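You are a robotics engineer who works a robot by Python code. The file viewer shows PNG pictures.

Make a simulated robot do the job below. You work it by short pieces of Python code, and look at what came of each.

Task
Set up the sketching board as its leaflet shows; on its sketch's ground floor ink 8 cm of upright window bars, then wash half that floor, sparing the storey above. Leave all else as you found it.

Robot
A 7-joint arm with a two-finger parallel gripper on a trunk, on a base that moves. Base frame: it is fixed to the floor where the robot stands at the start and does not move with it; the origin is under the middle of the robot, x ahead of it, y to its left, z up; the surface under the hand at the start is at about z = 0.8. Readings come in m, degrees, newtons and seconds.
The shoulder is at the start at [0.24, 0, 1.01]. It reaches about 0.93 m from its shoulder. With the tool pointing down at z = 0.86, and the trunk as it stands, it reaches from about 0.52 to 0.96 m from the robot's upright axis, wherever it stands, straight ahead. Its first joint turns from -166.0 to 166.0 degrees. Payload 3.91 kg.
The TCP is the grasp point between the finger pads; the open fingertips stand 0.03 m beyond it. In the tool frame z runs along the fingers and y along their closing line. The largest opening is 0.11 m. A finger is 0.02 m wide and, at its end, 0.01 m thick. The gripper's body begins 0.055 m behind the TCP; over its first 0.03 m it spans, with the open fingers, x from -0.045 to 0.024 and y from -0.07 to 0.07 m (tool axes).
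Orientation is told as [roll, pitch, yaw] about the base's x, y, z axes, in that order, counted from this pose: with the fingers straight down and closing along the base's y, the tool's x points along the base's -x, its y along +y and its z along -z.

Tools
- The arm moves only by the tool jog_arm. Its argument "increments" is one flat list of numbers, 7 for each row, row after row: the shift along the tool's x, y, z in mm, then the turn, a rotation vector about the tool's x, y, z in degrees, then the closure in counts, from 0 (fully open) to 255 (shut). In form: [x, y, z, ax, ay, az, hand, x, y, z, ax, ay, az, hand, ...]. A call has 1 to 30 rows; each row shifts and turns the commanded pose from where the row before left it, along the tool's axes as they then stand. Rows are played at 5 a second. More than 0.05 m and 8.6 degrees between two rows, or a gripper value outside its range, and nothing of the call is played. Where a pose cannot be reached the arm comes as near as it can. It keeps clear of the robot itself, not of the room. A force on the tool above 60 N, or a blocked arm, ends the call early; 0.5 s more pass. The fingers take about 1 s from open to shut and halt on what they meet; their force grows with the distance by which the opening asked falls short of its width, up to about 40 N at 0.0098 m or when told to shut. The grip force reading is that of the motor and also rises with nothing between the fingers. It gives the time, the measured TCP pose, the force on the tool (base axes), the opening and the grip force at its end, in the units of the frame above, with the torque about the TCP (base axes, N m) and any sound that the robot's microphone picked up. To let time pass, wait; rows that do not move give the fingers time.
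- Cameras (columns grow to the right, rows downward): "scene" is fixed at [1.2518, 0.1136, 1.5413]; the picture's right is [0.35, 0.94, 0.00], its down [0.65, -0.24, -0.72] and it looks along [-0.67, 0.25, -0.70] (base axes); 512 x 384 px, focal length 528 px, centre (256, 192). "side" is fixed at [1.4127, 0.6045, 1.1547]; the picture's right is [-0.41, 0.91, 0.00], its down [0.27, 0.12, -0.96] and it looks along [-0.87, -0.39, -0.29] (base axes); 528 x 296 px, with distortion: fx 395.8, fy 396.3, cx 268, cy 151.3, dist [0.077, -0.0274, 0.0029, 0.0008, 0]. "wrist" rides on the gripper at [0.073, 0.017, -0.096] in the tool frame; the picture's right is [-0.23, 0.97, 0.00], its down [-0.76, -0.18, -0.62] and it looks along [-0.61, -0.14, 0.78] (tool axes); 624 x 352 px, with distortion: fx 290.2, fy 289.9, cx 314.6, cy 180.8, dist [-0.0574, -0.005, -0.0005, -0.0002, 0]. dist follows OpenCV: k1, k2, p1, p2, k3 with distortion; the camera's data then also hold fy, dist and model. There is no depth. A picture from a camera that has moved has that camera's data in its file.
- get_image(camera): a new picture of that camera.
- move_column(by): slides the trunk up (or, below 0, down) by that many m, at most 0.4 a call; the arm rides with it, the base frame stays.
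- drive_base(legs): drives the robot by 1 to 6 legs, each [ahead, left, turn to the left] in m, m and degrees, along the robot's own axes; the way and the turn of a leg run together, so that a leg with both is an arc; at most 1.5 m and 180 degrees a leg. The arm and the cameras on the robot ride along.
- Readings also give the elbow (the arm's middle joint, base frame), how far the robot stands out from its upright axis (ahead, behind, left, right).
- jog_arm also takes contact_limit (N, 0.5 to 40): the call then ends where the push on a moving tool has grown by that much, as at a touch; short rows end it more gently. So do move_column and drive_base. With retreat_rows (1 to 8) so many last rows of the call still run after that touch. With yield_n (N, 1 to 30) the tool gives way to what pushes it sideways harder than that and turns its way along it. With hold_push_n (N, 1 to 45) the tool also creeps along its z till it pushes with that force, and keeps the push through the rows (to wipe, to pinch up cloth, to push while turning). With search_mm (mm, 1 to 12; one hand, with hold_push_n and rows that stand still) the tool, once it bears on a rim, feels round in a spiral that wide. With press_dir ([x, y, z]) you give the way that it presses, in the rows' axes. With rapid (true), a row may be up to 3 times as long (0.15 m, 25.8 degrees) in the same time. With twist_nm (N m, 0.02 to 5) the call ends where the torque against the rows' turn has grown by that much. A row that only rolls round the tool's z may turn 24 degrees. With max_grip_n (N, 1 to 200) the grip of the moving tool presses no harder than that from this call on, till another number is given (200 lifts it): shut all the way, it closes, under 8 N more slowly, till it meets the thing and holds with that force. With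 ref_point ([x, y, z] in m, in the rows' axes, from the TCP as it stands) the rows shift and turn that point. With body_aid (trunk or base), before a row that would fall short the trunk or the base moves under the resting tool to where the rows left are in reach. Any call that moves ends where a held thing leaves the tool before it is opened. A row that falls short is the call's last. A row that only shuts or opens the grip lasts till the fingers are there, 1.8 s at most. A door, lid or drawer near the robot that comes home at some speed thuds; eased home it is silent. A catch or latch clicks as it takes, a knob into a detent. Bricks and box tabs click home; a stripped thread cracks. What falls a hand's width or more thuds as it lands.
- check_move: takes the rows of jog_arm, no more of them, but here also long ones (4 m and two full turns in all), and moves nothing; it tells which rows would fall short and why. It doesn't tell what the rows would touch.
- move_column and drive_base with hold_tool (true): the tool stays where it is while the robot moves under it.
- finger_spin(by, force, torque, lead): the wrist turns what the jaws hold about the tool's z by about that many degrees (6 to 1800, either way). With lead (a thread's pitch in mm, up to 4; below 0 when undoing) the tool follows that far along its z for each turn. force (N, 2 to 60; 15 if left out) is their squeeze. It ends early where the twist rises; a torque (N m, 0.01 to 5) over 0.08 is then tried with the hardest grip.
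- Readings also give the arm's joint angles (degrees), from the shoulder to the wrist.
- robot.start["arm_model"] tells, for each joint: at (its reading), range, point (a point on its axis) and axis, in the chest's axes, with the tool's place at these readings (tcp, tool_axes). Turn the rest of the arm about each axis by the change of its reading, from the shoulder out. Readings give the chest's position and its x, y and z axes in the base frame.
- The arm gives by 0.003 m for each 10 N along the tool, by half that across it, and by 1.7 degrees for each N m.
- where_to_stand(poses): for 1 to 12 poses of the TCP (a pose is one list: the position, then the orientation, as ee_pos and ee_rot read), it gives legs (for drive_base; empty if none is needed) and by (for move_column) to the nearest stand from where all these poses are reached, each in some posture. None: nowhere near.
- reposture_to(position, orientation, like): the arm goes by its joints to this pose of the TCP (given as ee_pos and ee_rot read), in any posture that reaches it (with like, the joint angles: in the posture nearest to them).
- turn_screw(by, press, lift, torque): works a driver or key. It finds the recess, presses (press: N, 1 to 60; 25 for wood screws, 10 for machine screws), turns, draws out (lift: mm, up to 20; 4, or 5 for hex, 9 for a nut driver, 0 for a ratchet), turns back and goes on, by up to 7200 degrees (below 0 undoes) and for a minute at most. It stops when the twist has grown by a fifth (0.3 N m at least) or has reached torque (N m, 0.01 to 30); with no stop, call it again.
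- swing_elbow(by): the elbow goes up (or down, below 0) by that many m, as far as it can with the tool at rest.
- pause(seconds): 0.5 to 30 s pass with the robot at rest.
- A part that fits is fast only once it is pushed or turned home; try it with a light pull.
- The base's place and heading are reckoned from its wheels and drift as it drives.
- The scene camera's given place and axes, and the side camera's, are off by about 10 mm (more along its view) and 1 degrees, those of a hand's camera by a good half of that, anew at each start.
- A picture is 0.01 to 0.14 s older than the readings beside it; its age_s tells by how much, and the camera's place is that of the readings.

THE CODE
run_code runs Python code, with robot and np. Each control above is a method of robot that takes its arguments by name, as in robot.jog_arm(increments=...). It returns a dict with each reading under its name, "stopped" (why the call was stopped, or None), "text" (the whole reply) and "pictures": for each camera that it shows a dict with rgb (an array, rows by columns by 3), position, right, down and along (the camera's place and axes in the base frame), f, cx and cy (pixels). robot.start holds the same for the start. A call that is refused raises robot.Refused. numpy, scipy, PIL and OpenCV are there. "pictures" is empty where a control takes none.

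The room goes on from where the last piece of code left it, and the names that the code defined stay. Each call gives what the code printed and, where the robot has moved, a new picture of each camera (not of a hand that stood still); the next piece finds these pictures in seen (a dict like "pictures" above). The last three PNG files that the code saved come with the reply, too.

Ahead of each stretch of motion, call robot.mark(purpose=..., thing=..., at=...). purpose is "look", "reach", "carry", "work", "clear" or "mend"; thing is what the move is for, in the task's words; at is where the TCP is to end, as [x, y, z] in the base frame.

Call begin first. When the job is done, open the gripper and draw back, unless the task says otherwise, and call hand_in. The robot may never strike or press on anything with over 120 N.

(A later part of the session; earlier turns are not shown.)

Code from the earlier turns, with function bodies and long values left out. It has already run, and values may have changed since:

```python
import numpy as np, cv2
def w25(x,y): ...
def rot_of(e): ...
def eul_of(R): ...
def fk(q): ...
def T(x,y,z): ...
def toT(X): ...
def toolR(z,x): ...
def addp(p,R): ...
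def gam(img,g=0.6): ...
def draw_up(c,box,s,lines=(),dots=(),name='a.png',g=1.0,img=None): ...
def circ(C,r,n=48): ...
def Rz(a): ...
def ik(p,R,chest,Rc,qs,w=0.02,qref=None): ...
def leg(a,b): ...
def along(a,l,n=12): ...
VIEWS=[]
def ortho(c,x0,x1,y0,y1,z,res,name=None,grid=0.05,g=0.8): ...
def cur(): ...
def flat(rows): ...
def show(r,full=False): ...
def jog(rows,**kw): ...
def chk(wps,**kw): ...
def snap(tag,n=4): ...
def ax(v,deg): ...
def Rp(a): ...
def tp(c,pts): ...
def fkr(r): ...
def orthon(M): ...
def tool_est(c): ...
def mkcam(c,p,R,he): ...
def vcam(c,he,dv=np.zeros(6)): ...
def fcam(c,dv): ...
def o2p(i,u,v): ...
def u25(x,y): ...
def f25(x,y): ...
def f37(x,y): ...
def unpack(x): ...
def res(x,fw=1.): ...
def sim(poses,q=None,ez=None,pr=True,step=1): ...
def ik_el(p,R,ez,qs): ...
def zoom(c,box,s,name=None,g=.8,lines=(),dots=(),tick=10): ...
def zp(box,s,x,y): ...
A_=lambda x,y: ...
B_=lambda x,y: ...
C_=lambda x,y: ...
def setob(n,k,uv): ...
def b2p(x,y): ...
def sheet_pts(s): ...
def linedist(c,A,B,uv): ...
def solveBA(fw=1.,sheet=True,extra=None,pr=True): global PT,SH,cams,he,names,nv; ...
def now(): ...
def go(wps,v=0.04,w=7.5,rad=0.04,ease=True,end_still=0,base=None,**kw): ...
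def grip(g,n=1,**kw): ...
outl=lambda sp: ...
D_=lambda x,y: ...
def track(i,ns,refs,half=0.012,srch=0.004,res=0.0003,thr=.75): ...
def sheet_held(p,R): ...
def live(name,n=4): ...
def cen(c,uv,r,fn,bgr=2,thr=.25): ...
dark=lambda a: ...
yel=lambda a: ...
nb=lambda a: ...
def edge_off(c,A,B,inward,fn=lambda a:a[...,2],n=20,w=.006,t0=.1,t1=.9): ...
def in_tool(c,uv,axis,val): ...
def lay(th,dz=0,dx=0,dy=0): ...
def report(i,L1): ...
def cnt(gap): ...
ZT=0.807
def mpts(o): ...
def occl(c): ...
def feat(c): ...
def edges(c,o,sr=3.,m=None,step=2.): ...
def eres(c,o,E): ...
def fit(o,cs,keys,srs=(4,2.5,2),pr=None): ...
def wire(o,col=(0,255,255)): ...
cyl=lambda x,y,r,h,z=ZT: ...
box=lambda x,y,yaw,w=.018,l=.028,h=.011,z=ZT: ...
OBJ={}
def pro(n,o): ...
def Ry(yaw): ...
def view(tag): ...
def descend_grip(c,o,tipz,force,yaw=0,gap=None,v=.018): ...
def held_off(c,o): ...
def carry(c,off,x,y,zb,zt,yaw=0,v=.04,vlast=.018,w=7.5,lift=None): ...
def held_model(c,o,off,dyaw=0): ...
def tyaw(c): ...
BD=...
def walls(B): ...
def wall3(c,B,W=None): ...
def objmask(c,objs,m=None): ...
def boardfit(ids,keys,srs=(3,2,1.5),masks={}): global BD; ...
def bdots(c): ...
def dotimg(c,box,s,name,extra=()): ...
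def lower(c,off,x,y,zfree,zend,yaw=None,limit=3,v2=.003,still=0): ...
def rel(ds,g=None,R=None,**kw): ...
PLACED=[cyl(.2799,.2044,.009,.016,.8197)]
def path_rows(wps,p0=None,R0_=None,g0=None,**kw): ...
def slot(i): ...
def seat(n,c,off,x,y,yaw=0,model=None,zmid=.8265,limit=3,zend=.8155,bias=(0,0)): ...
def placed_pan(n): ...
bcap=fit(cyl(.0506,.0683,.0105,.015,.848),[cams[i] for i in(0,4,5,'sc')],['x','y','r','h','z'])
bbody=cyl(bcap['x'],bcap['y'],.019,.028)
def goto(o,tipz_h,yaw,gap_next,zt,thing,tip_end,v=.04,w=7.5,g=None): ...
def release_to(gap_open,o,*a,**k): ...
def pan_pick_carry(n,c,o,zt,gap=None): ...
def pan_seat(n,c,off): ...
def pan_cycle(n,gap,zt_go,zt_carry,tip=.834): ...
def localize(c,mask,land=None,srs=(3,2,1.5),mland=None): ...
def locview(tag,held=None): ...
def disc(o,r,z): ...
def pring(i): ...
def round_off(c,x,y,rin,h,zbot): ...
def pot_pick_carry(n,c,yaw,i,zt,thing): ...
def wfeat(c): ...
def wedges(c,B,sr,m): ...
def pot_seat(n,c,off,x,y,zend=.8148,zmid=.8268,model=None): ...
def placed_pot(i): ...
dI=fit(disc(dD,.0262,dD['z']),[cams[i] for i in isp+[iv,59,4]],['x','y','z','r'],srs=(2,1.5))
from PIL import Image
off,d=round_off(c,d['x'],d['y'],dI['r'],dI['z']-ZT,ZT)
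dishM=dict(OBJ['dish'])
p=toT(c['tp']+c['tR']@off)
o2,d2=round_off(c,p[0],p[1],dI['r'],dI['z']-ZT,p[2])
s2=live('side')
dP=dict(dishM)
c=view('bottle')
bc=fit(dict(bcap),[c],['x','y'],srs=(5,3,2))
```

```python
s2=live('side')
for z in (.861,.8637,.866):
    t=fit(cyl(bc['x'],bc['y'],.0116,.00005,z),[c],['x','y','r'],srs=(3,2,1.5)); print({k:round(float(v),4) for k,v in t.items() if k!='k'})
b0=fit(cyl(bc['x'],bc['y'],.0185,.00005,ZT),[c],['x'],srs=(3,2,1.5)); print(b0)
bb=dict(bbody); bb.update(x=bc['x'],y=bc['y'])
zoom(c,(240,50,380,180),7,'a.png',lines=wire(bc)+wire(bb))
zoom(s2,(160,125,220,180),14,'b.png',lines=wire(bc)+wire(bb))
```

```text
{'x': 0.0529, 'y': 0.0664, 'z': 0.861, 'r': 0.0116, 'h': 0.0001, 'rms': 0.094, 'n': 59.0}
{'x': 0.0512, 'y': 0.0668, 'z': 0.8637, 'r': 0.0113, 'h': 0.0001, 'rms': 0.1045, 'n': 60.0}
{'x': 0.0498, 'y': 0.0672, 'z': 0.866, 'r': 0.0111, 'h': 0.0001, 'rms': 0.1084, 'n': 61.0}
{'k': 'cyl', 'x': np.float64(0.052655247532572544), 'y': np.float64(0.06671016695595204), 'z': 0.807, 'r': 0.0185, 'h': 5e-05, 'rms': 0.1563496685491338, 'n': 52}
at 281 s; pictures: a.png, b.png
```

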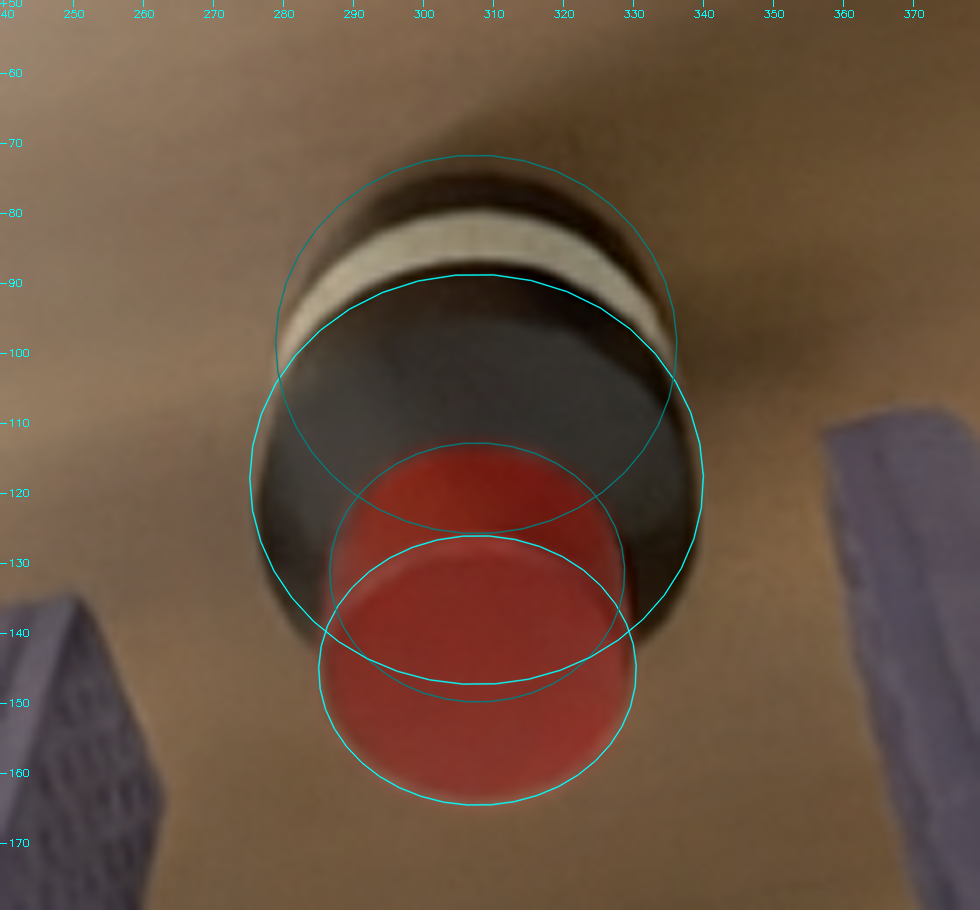

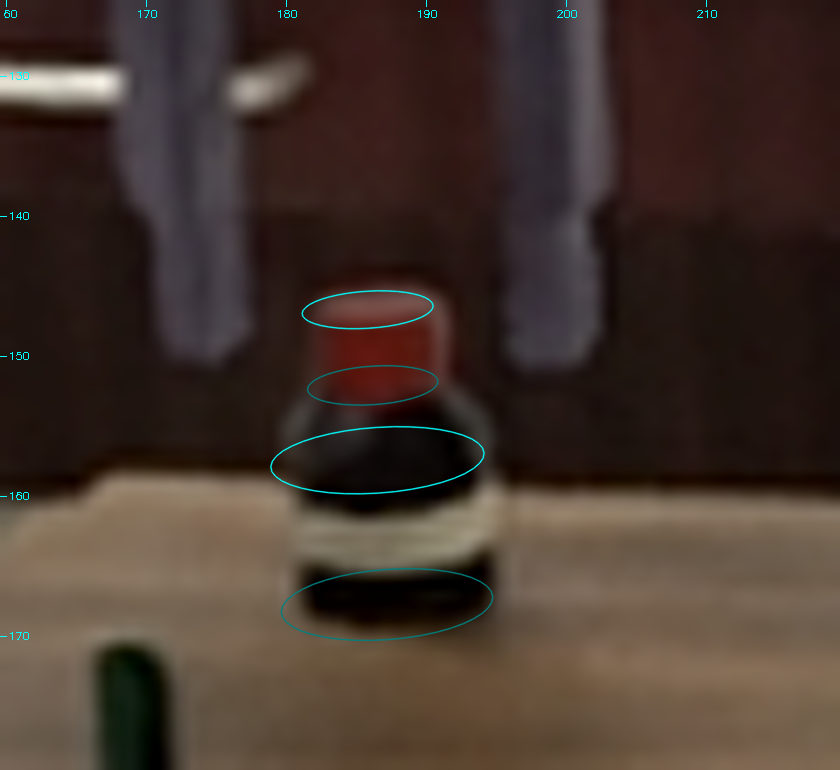

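```python
bo=dict(bbody); bo.update(x=.0519,y=.0667,r=.018,h=.033)
ok=descend_grip(c,bo,.817,15,yaw=0)
c=view('bottleg')
for z in (.861,.8625,.864):
    t=fit(cyl(bo['x']+(.8625-z)*.6,bo['y'],.0114,.00005,z),[c],['x','y','r'],srs=(4,2,1.5)); print({k:round(float(v),4) for k,v in t.items() if k!='k'}, np.round(c['tR'].T@(T(t['x'],t['y'],ZT)-c['tp'])*1000,2))
b0=fit(cyl(bo['x'],bo['y'],.018,.00005,ZT),[c],['x'],srs=(3,2,1.5)); print(b0)
zoom(c,(230,60,390,230),6,'a.png',lines=wire(bo))
```

```text
t 282.9 T [ 51.5  67.5 846.6] z [-0.003 -0.003 -1.   ] x [-1.    -0.     0.003] F [-0.9, 0.4, 0.1] gap 0.0575 gf 0.0 q [  12  100 -109  112  -87   69   10] el [0.39 0.09 1.18]  
    joints allow a turn about the tool's z of: [170.0, -180.0]
t 285.0 T [ 51.6  67.6 846.6] z [-0.003 -0.002 -1.   ] x [-1.    -0.     0.003] F [0.1, -1.4, 0.8] gap 0.0353 gf 11.3 q [  12  100 -109  112  -87   69   10] el [0.39 0.09 1.18]  
    mean force: [-0.04, 0.33, 0.07] | joints allow a turn about the tool's z of: [170.0, -180.0]
{'x': 0.0525, 'y': 0.0665, 'z': 0.861, 'r': 0.0117, 'h': 0.0001, 'rms': 0.1041, 'n': 63.0} [-1.45 -0.58 39.18]
{'x': 0.0511, 'y': 0.0669, 'z': 0.8625, 'r': 0.0115, 'h': 0.0001, 'rms': 0.094, 'n': 64.0} [-0.12 -0.23 39.18]
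{'x': 0.0498, 'y': 0.0672, 'z': 0.864, 'r': 0.0113, 'h': 0.0001, 'rms': 0.0908, 'n': 63.0} [ 1.2   0.12 39.18]
{'k': 'cyl', 'x': np.float64(0.0509113465071616), 'y': 0.0667, 'z': 0.807, 'r': 0.018, 'h': 5e-05, 'rms': 0.2194722815476454, 'n': 48}
at 285 s; pictures: scene, wrist, side, a.png
```

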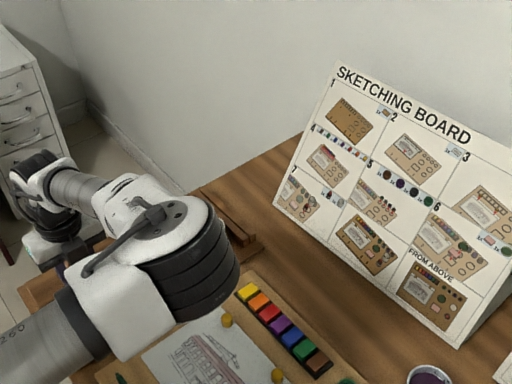

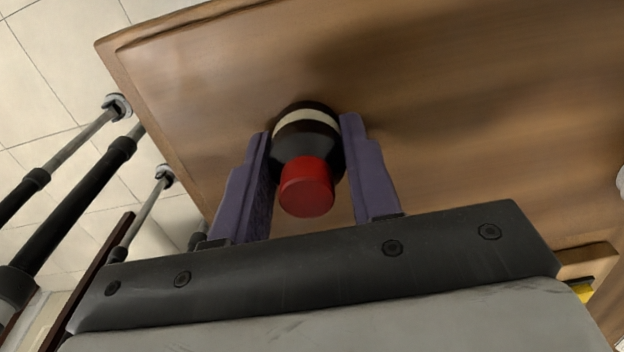

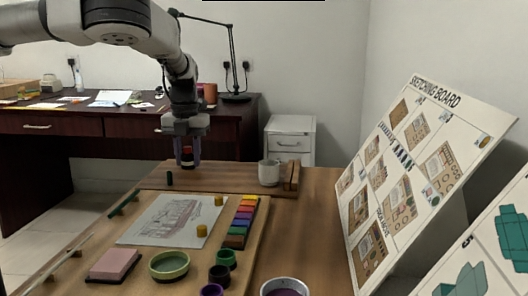

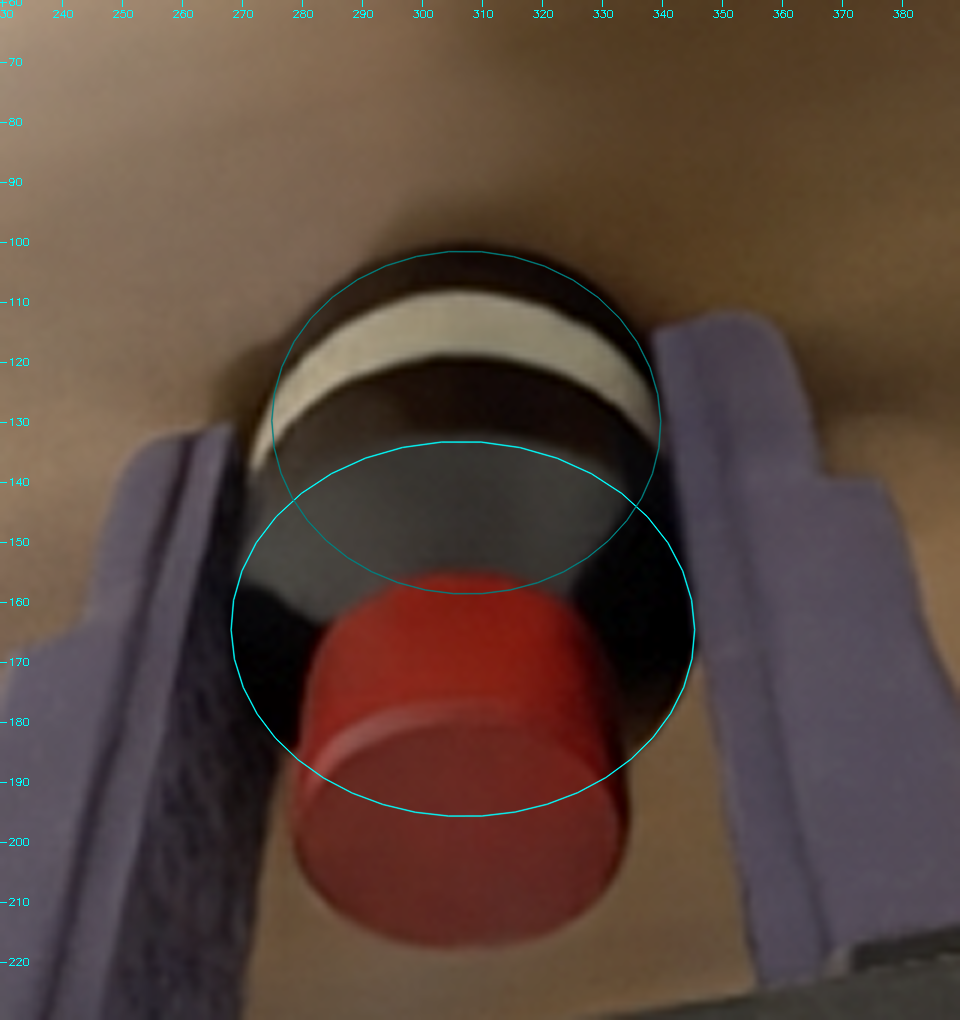

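```python
off=np.array([.0001,0,.03918])
botM=cyl(0,0,.018,.056,ZT)
robot.mark(purpose='carry',thing='ink bottle',at=list(T(BD['bx'],BD['by'],.8175+off[2])))
r=carry(c,off,BD['bx'],BD['by'],.848,.864,v=.04,vlast=.015)
c=locview('bottleh',(botM,off)); print(np.round((toT(c['tp']+c['tR']@off)-[BD['bx'],BD['by'],0])*1000,2))
Image.fromarray(c['rgb']).resize((1248,704),Image.LANCZOS).save('a.png')
```

```text
t 289.3 T [597.8 107.9 888.8] z [ 0.    -0.005 -1.   ] x [-1.    -0.004  0.   ] F [-0.1, -0.8, -1.4] gap 0.0353 gf 12.0 q [  90  104 -105  116  -83   71  -65] el [ 0.71 -0.21  1.21]  
    joints allow a turn about the tool's z of: [170.0, -100.0]
  loc 95 [0, 0, 0] [-0.54 -0.53 -0.32 -0.02  0.01  0.05] med 0.34
[ -1.28   0.59 848.86]
at 289 s; pictures: scene, wrist, side, a.png
```

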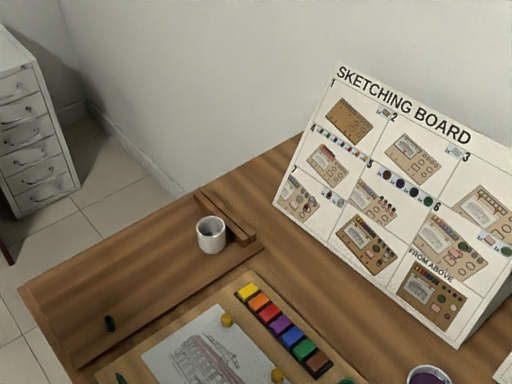

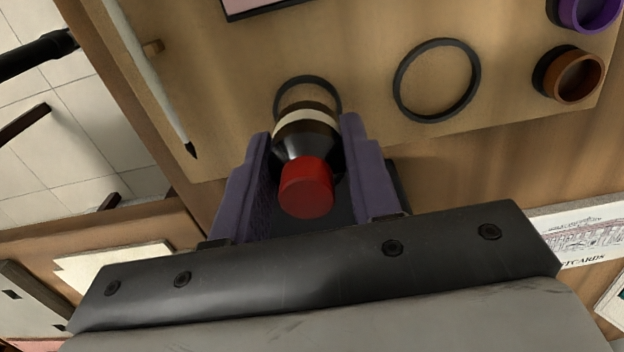

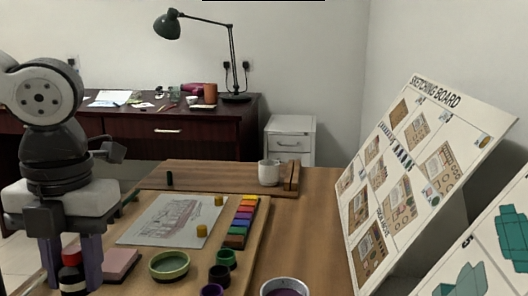

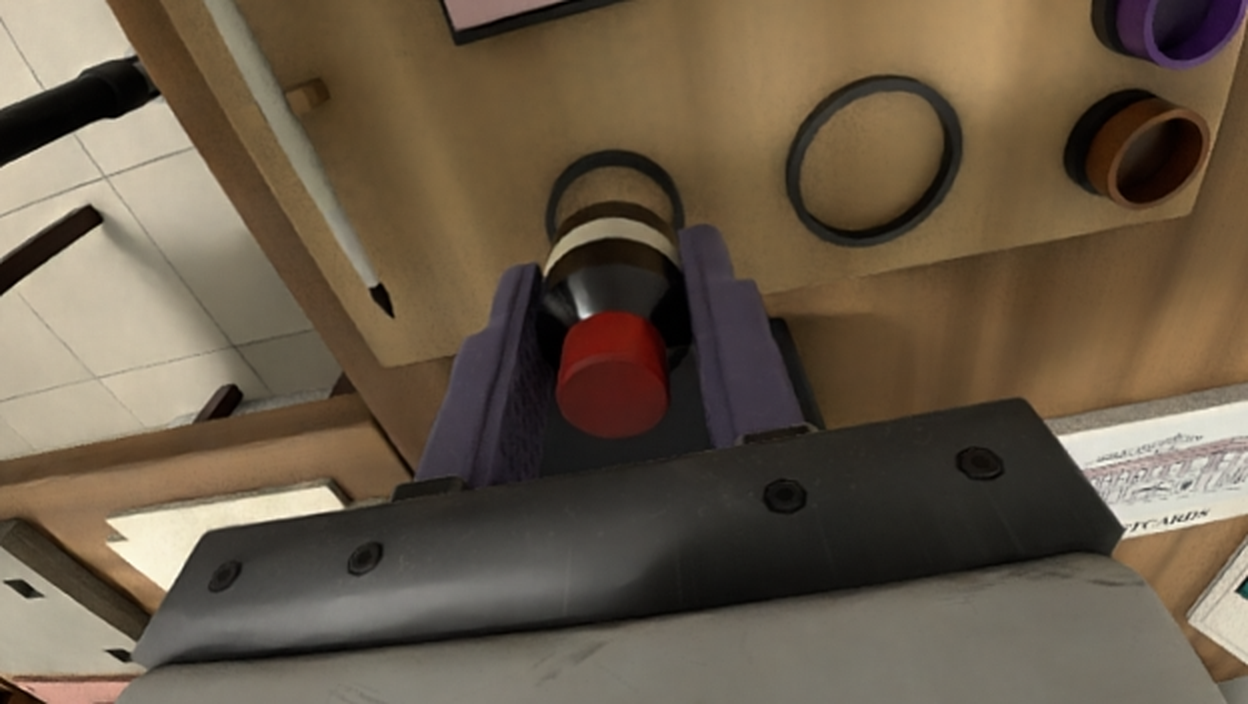

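```python
c,h=pot_seat('bottle',c,off,BD['bx'],BD['by'],model=botM)
Image.fromarray(c['rgb']).resize((1248,704),Image.LANCZOS).save('a.png')
```

```text
t 290.9 T [600.4 107.3 864.4] z [ 0.007  0.002 -1.   ] x [-1.     0.002 -0.007] F [-0.2, 0.8, -1.2] gap 0.0353 gf 12.0 q [  90  102 -107  116  -86   69  -64] el [ 0.71 -0.21  1.2 ]  
    joints allow a turn about the tool's z of: [230.0, -100.0]
  loc 94 [0, 0, 0] [-1.08 -0.5  -0.01  0.02 -0.   -0.15] med 0.34
mid [  0.73   0.18 825.51] yaw -0.29
t 292.6 T [598.6 107.4 855.8] z [-0.003  0.007 -1.   ] x [-1.     0.002  0.003] F [0.5, 0.0, 2.5] gap 0.0353 gf 11.6 q [  90  102 -108  115  -87   68  -64] el [ 0.71 -0.21  1.19]  
    mean force: [0.87, -0.42, 2.8] | joints allow a turn about the tool's z of: [230.0, -100.0]
  loc 81 [0, 0, 0] [-0.47 -0.85 -0.53 -0.    0.01 -0.04] med 0.28
end [ -0.25   0.11 816.13] M [-0.03, -0.01, 0.01]
SNAP False
at 293 s; pictures: scene, wrist, side, a.png
```

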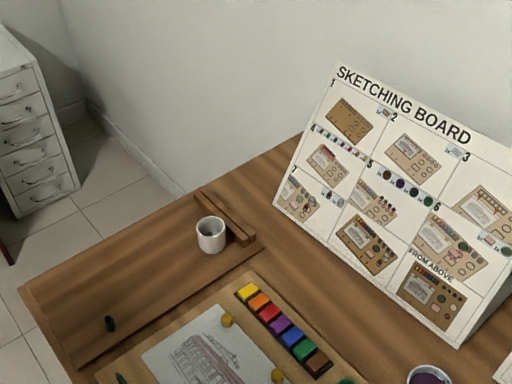

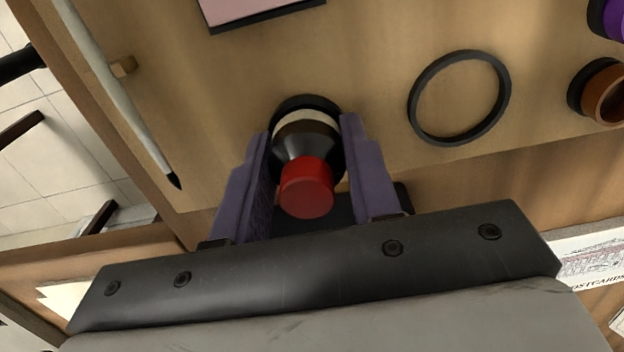

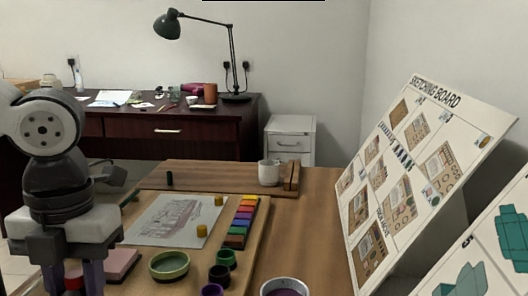

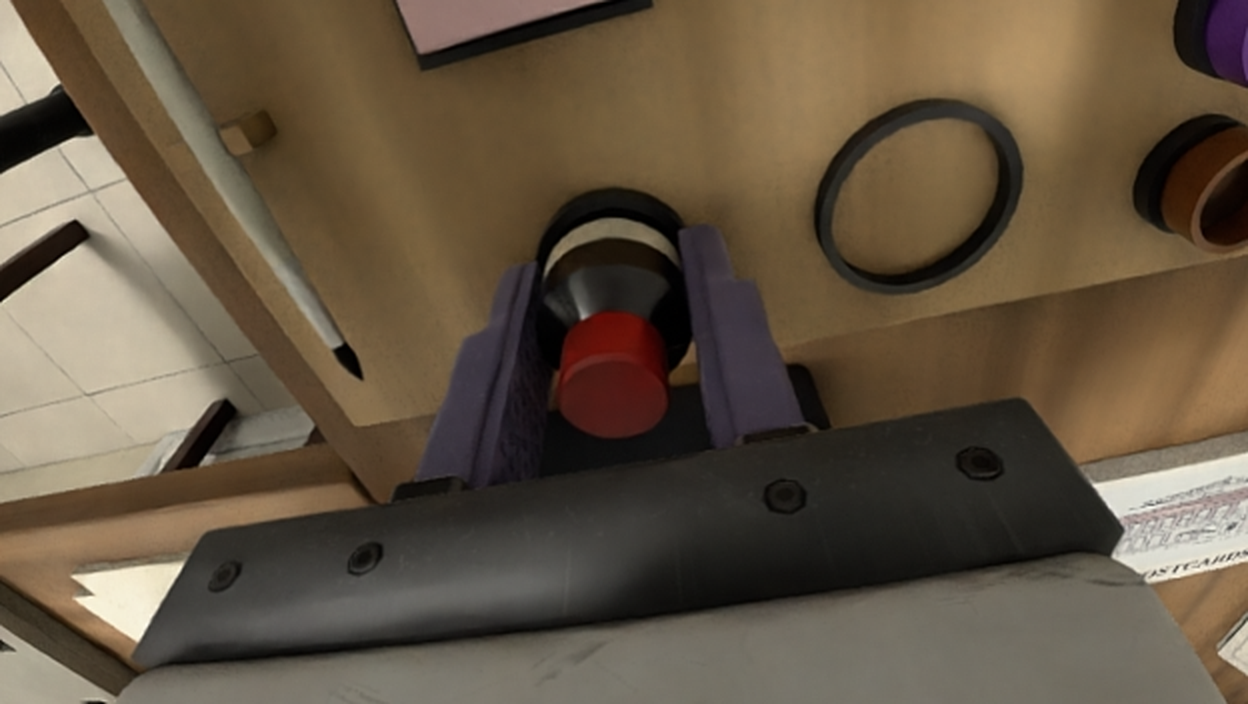

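```python
tags=[v.get('tag') if isinstance(v,dict) else v for v in VIEWS]
print([ (i,t) for i,t in enumerate(tags)][-60:])
s=live('scene'); zoom(s,(180,180,280,270),10,'a.png')
s2=live('side'); zoom(s2,(245,150,315,205),14,'b.png')
```

```text
[(35, 'blueg'), (36, 'blueh'), (37, 'bluem'), (38, 'blues'), (39, 'purple'), (40, 'purpleg'), (41, 'purpleh'), (42, 'purplem'), (43, 'purples'), (44, 'red'), (45, 'redg'), (46, 'redh'), (47, 'redm'), (48, 'reds'), (49, 'orange'), (50, 'orangeg'), (51, 'orangeh'), (52, 'orangem'), (53, 'oranges'), (54, 'yellow'), (55, 'yellowg'), (56, 'yellowh'), (57, 'yellowm'), (58, 'yellows'), (59, 'potB'), (60, 'potBg'), (61, 'potBh'), (62, 'potBm'), (63, 'potBs'), (64, 'potBp'), (65, 'potP'), (66, 'potPg'), (67, 'potPh'), (68, 'potPm'), (69, 'potPs'), (70, 'potK'), (71, 'potKg'), (72, 'potKh'), (73, 'potKm'), (74, 'potKs'), (75, 'potG'), (76, 'potGg'), (77, 'potGh'), (78, 'potGm'), (79, 'potGs'), (80, 'sponge'), (81, 'spongeg'), (82, 'spongeh'), (83, 'spongem'), (84, 'sponges'), (85, 'dish'), (86, 'dishg'), (87, 'dishh'), (88, 'dishm'), (89, 'dishs'), (90, 'bottle'), (91, 'bottleg'), (92, 'bottleh'), (93, 'bottlem'), (94, 'bottles')]
at 293 s; pictures: a.png, b.png
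```

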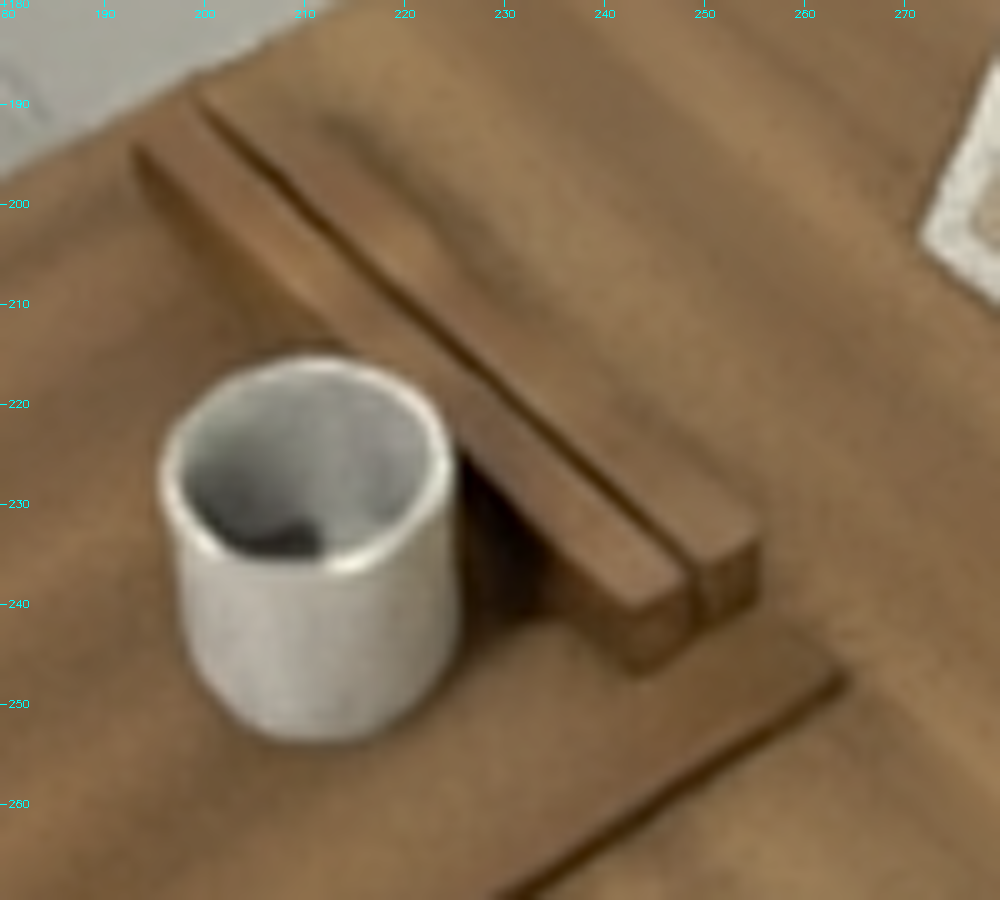

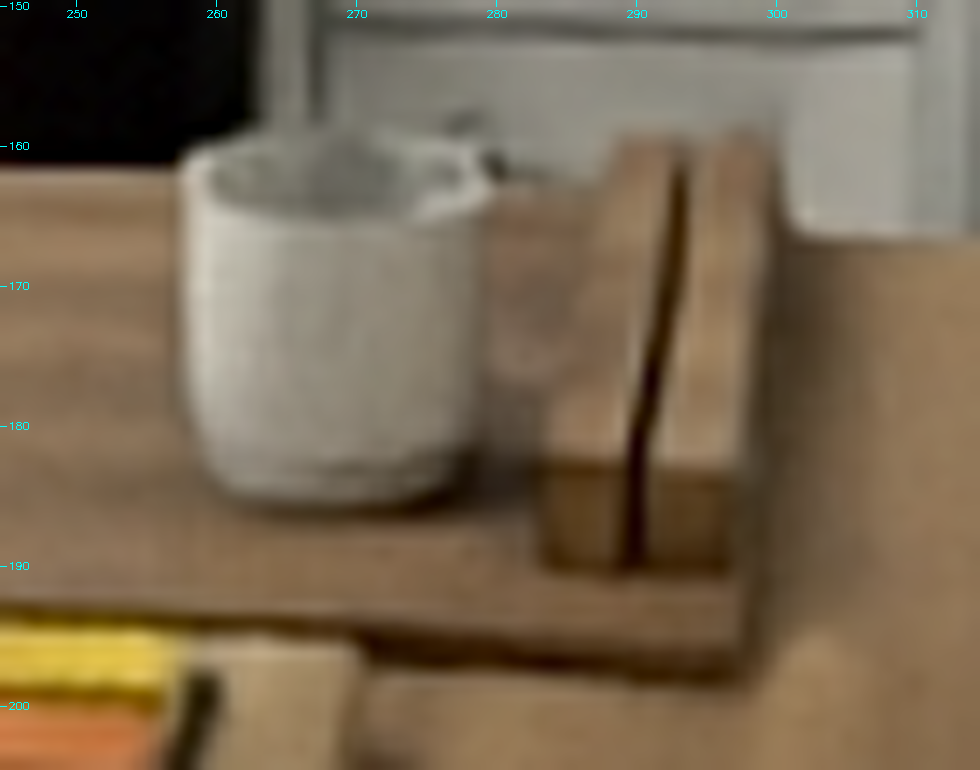

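```python
bP=dict(botM); bP.update(x=BD['bx'],y=BD['by'],z=.8175); PLACED.append(bP)
r=release_to(.044,OBJ['cup'],.872,0,.064,.893,'cup',.835)
c=view('cup')
cu=fit(dict(OBJ['cup']),[c],['x','y'],srs=(5,3,2)); print(cu)
zoom(c,(200,30,420,220),5,'a.png',lines=wire(cu))
```

```text
t 293.5 T [598.5 107.2 855.6] z [-0.003  0.007 -1.   ] x [-1.     0.003  0.003] F [0.3, -1.1, -0.6] gap 0.0444 gf 0.1 q [  90  102 -108  115  -87   68  -64] el [ 0.71 -0.21  1.19]  
    mean force: [0.67, -0.08, 1.35] | joints allow a turn about the tool's z of: [230.0, -100.0]
t 297.5 T [125.2 287.  902. ] z [ 0.002 -0.005 -1.   ] x [-1.    -0.002 -0.002] F [-0.2, 0.1, 0.3] gap 0.0646 gf 0.1 q [  18   99 -104   79  -78   78  -28] el [0.42 0.09 1.17]  
    joints allow a turn about the tool's z of: [210.0, -140.0]
{'k': 'cyl', 'x': np.float64(0.1271829324914089), 'y': np.float64(0.2872377548674173), 'z': 0.807, 'r': np.float64(0.02511390843792832), 'h': np.float64(0.05020558788064871), 'r0': np.float64(0.02159545339246363), 'rms': 0.5345058413806626, 'n': 109}
at 298 s; pictures: scene, wrist, side, a.png
```

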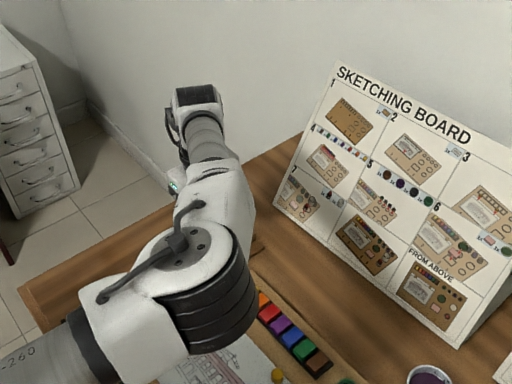

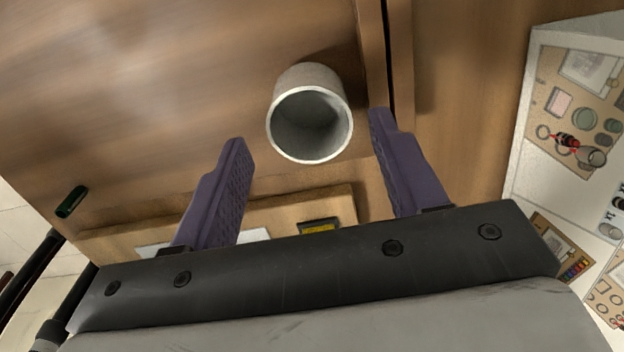

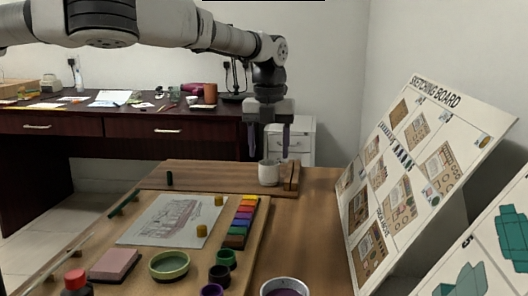

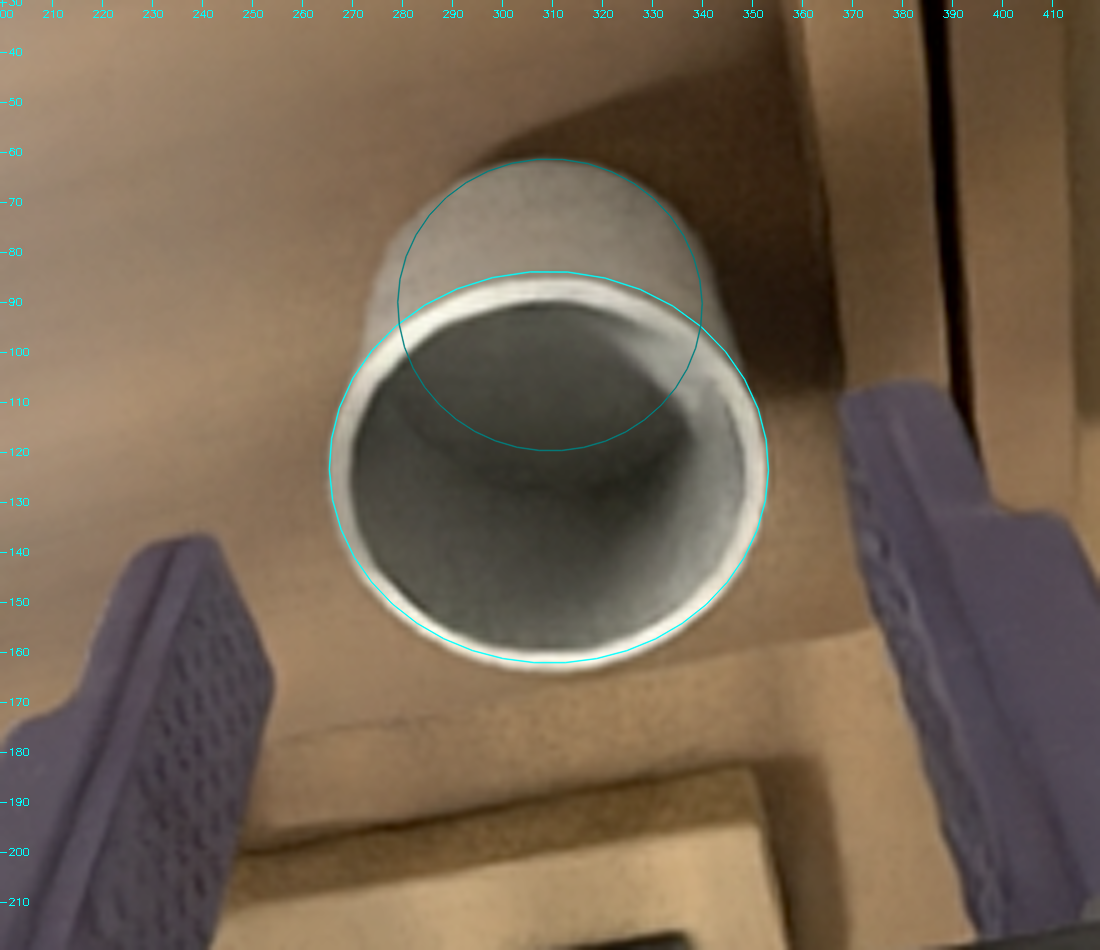

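```python
s2=live('side')
cr=fit(cyl(cu['x']+.0008,cu['y'],.0253,.00005,.8572),[c],['x','y','r'],srs=(2,1.5,1.2)); print(cr)
ok=descend_grip(c,cr,.834,15,yaw=0)
c2=c; c=view('cupg')
for z in (.856,.8572,.8585):
    t=fit(cyl(cr['x']+(.8572-z)*.7,cr['y'],.0253,.00005,z),[c],['x','y','r'],srs=(2.5,1.5,1.2)); print({k:round(float(v),4) for k,v in t.items() if k!='k'}, np.round(c['tR'].T@(T(t['x'],t['y'],ZT)-c['tp'])*1000,2))
zoom(c,(220,60,400,240),6,'a.png',lines=wire(t))
```

```text
{'k': 'cyl', 'x': np.float64(0.12800336102134285), 'y': np.float64(0.2868777086323305), 'z': 0.8572, 'r': np.float64(0.025210861997642196), 'h': 5e-05, 'rms': 0.09902008067505737, 'n': 133}
t 298.6 T [127.5 285.4 862.1] z [ 0.002 -0.003 -1.   ] x [-1.    -0.004 -0.002] F [0.3, -0.9, 0.1] gap 0.0646 gf 0.1 q [  17   96 -107   79  -80   75  -28] el [0.42 0.09 1.16]  
    joints allow a turn about the tool's z of: [210.0, -140.0]
t 300.5 T [127.9 285.1 862.3] z [ 0.    -0.003 -1.   ] x [-1.    -0.004  0.   ] F [-0.7, 0.1, -0.1] gap 0.0509 gf 11.4 q [  18   96 -107   79  -80   75  -28] el [0.42 0.09 1.16]  
    mean force: [0.02, 0.01, 0.22] | joints allow a turn about the tool's z of: [210.0, -140.0]
{'x': 0.1283, 'y': 0.2851, 'z': 0.856, 'r': 0.0253, 'h': 0.0001, 'rms': 0.1199, 'n': 101.0} [-0.11 -0.09 54.58]
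{'x': 0.1274, 'y': 0.2853, 'z': 0.8572, 'r': 0.025, 'h': 0.0001, 'rms': 0.1299, 'n': 103.0} [ 0.75  0.12 54.58]
{'x': 0.1265, 'y': 0.2855, 'z': 0.8585, 'r': 0.0247, 'h': 0.0001, 'rms': 0.1235, 'n': 103.0} [ 1.68  0.36 54.58]
at 301 s; pictures: scene, wrist, side, a.png
```

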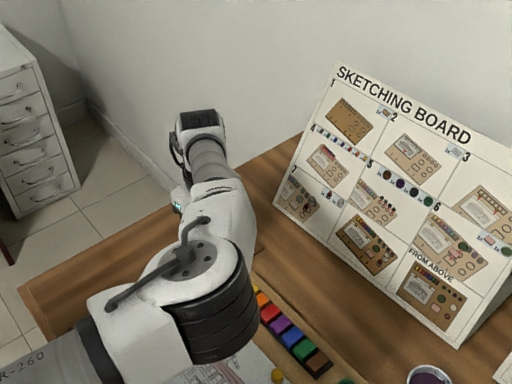

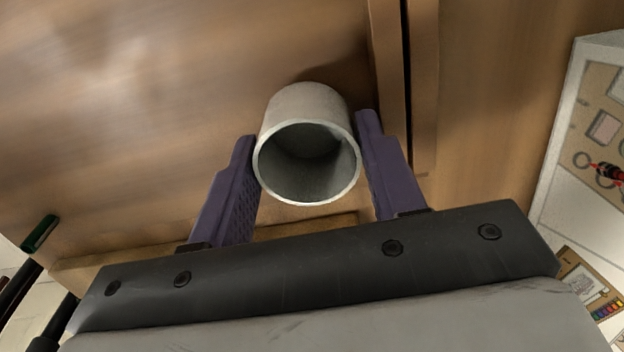

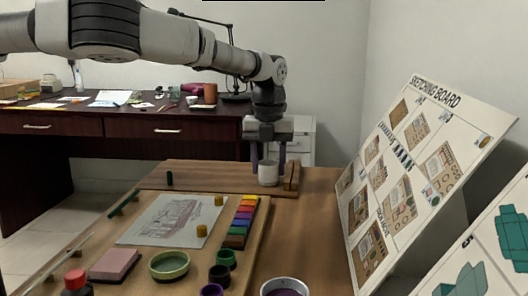

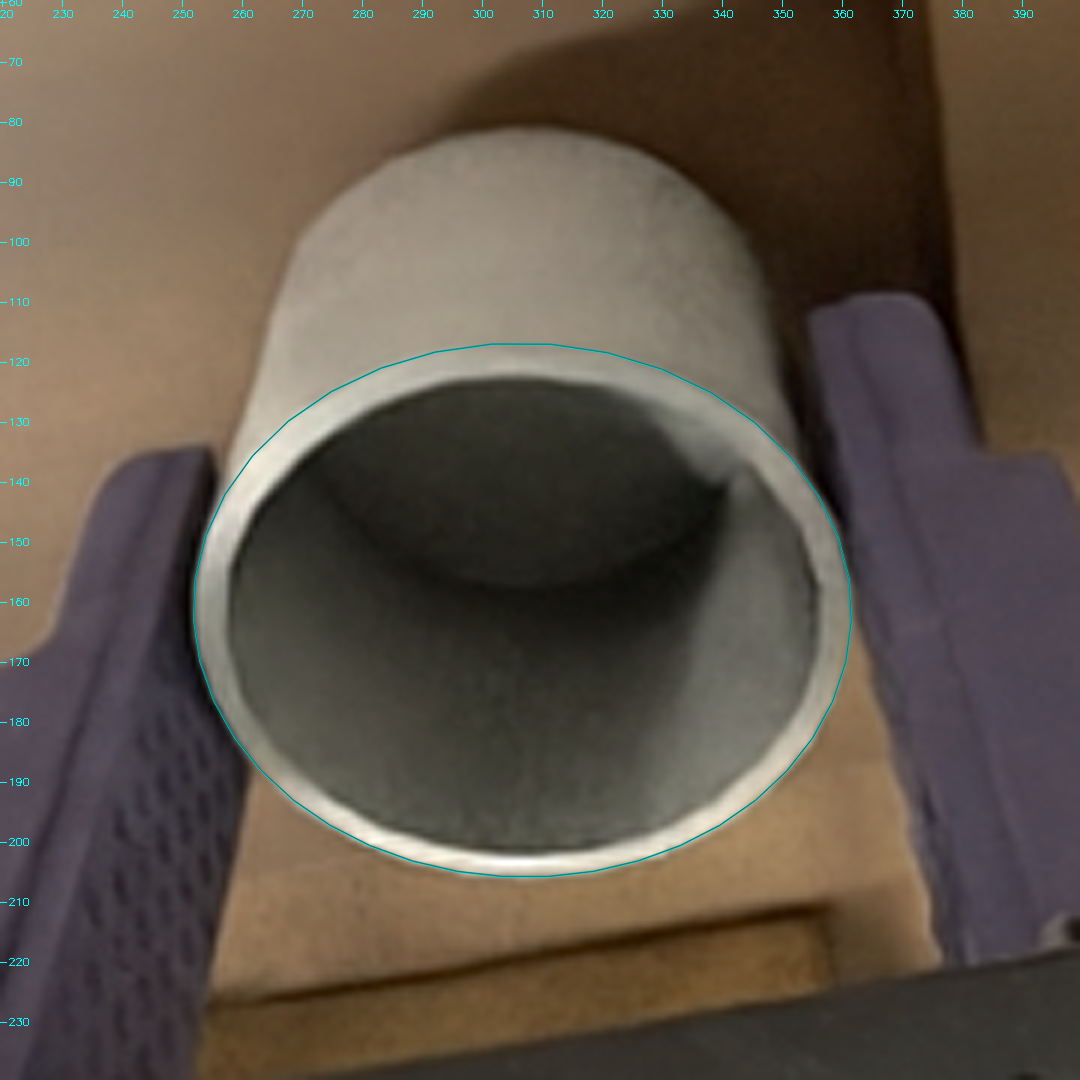

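```python
off=np.array([0.,0,.0547])
cupM=dict(OBJ['cup']); cupM.update(r=.0254,h=.0492)
robot.mark(purpose='carry',thing='cup',at=list(T(BD['cx'],BD['cy'],.8175+off[2])))
r=carry(c,off,BD['cx'],BD['cy'],.848,.862,v=.036,vlast=.014)
c=locview('cuph',(cupM,off)); print(np.round((toT(c['tp']+c['tR']@off)-[BD['cx'],BD['cy'],0])*1000,2))
Image.fromarray(c['rgb']).resize((1248,704),Image.LANCZOS).save('a.png')
```

```text
t 305.2 T [599.6 185.9 902. ] z [ 0.003  0.005 -1.   ] x [-1.    -0.    -0.003] F [-0.5, 0.3, -1.0] gap 0.0509 gf 11.7 q [  80  103 -104  102  -80   74  -68] el [ 0.7  -0.15  1.2 ]  
    joints allow a turn about the tool's z of: [240.0, -100.0]
  loc 43 [0, 0, 0] [-0.4   0.06 -0.19  0.    0.01  0.02] med 0.28
[  1.14  -0.82 846.71]
at 305 s; pictures: scene, wrist, side, a.png
```

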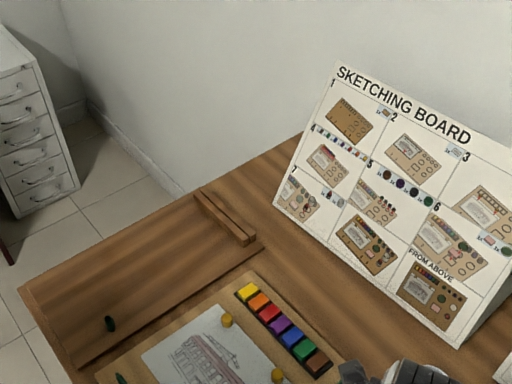

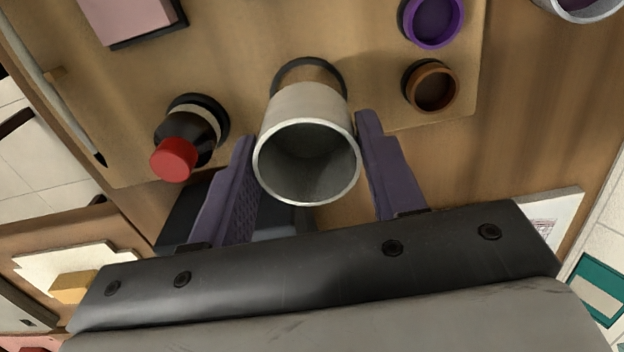

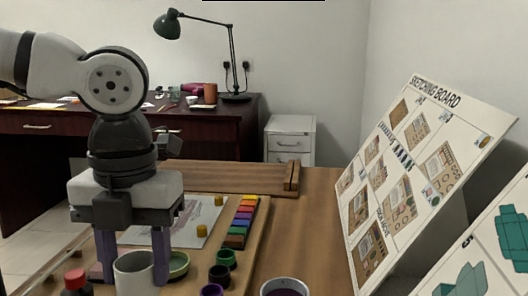

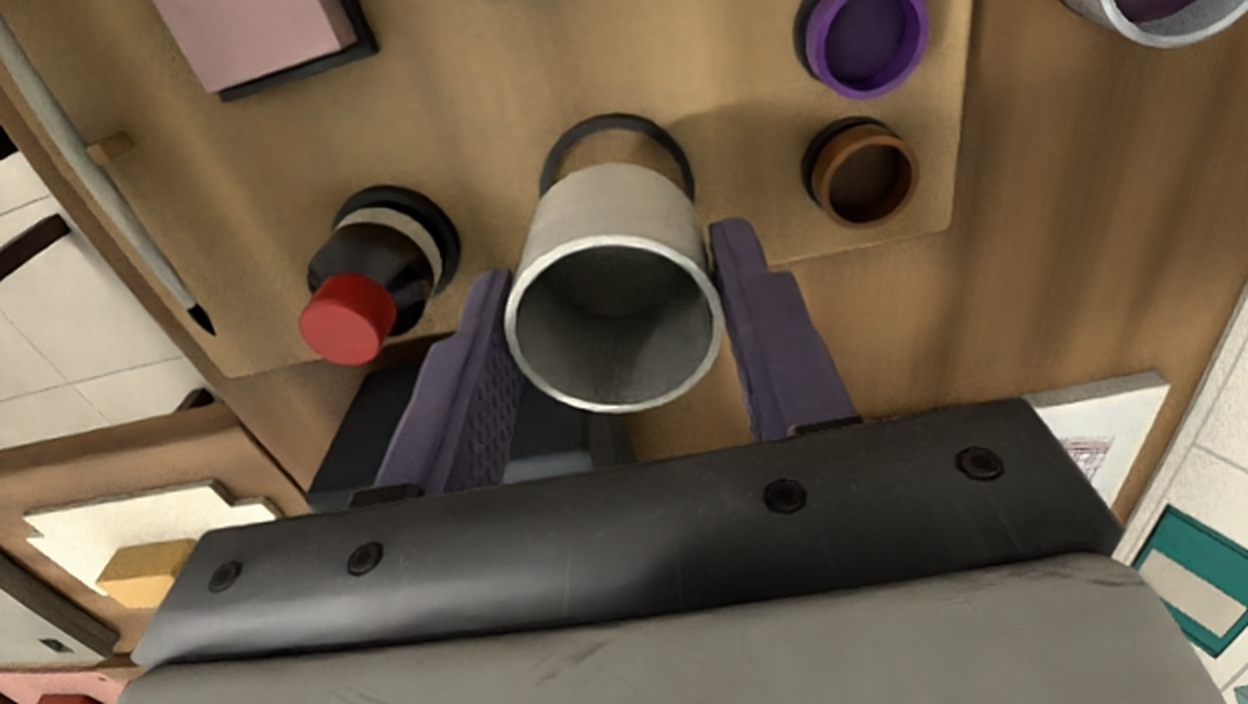

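```python
c,h=pot_seat('cup',c,off,BD['cx'],BD['cy'],model=cupM)
Image.fromarray(c['rgb']).resize((1248,704),Image.LANCZOS).save('a.png')
```

```text
t 306.9 T [598.  187.7 883.4] z [-0.004 -0.003 -1.   ] x [-1.     0.005  0.003] F [0.2, 0.2, -0.1] gap 0.0509 gf 12.0 q [  79  101 -106  101  -81   73  -68] el [ 0.7  -0.15  1.19]  
    joints allow a turn about the tool's z of: [250.0, -100.0]
  loc 32 [0, 0, 0] [-0.52 -0.   -0.14 -0.    0.01  0.06] med 0.22
mid [ -0.71   0.55 827.94] yaw -0.2
t 309.0 T [598.3 187.4 872.2] z [ 0.002  0.002 -1.   ] x [-1.    -0.005 -0.002] F [0.4, -0.4, 4.0] gap 0.0509 gf 12.0 q [  78  100 -107  101  -83   72  -68] el [ 0.7  -0.14  1.18]  
    mean force: [-0.02, -0.18, 4.22] | joints allow a turn about the tool's z of: [250.0, -100.0]
  loc 28 [0, 0, 0] [-0.86 -0.25  0.01 -0.01  0.01  0.01] med 0.3
end [ -0.51   0.46 816.94] M [-0.11, -0.03, -0.01]
SNAP False
at 309 s; pictures: scene, wrist, side, a.png
```

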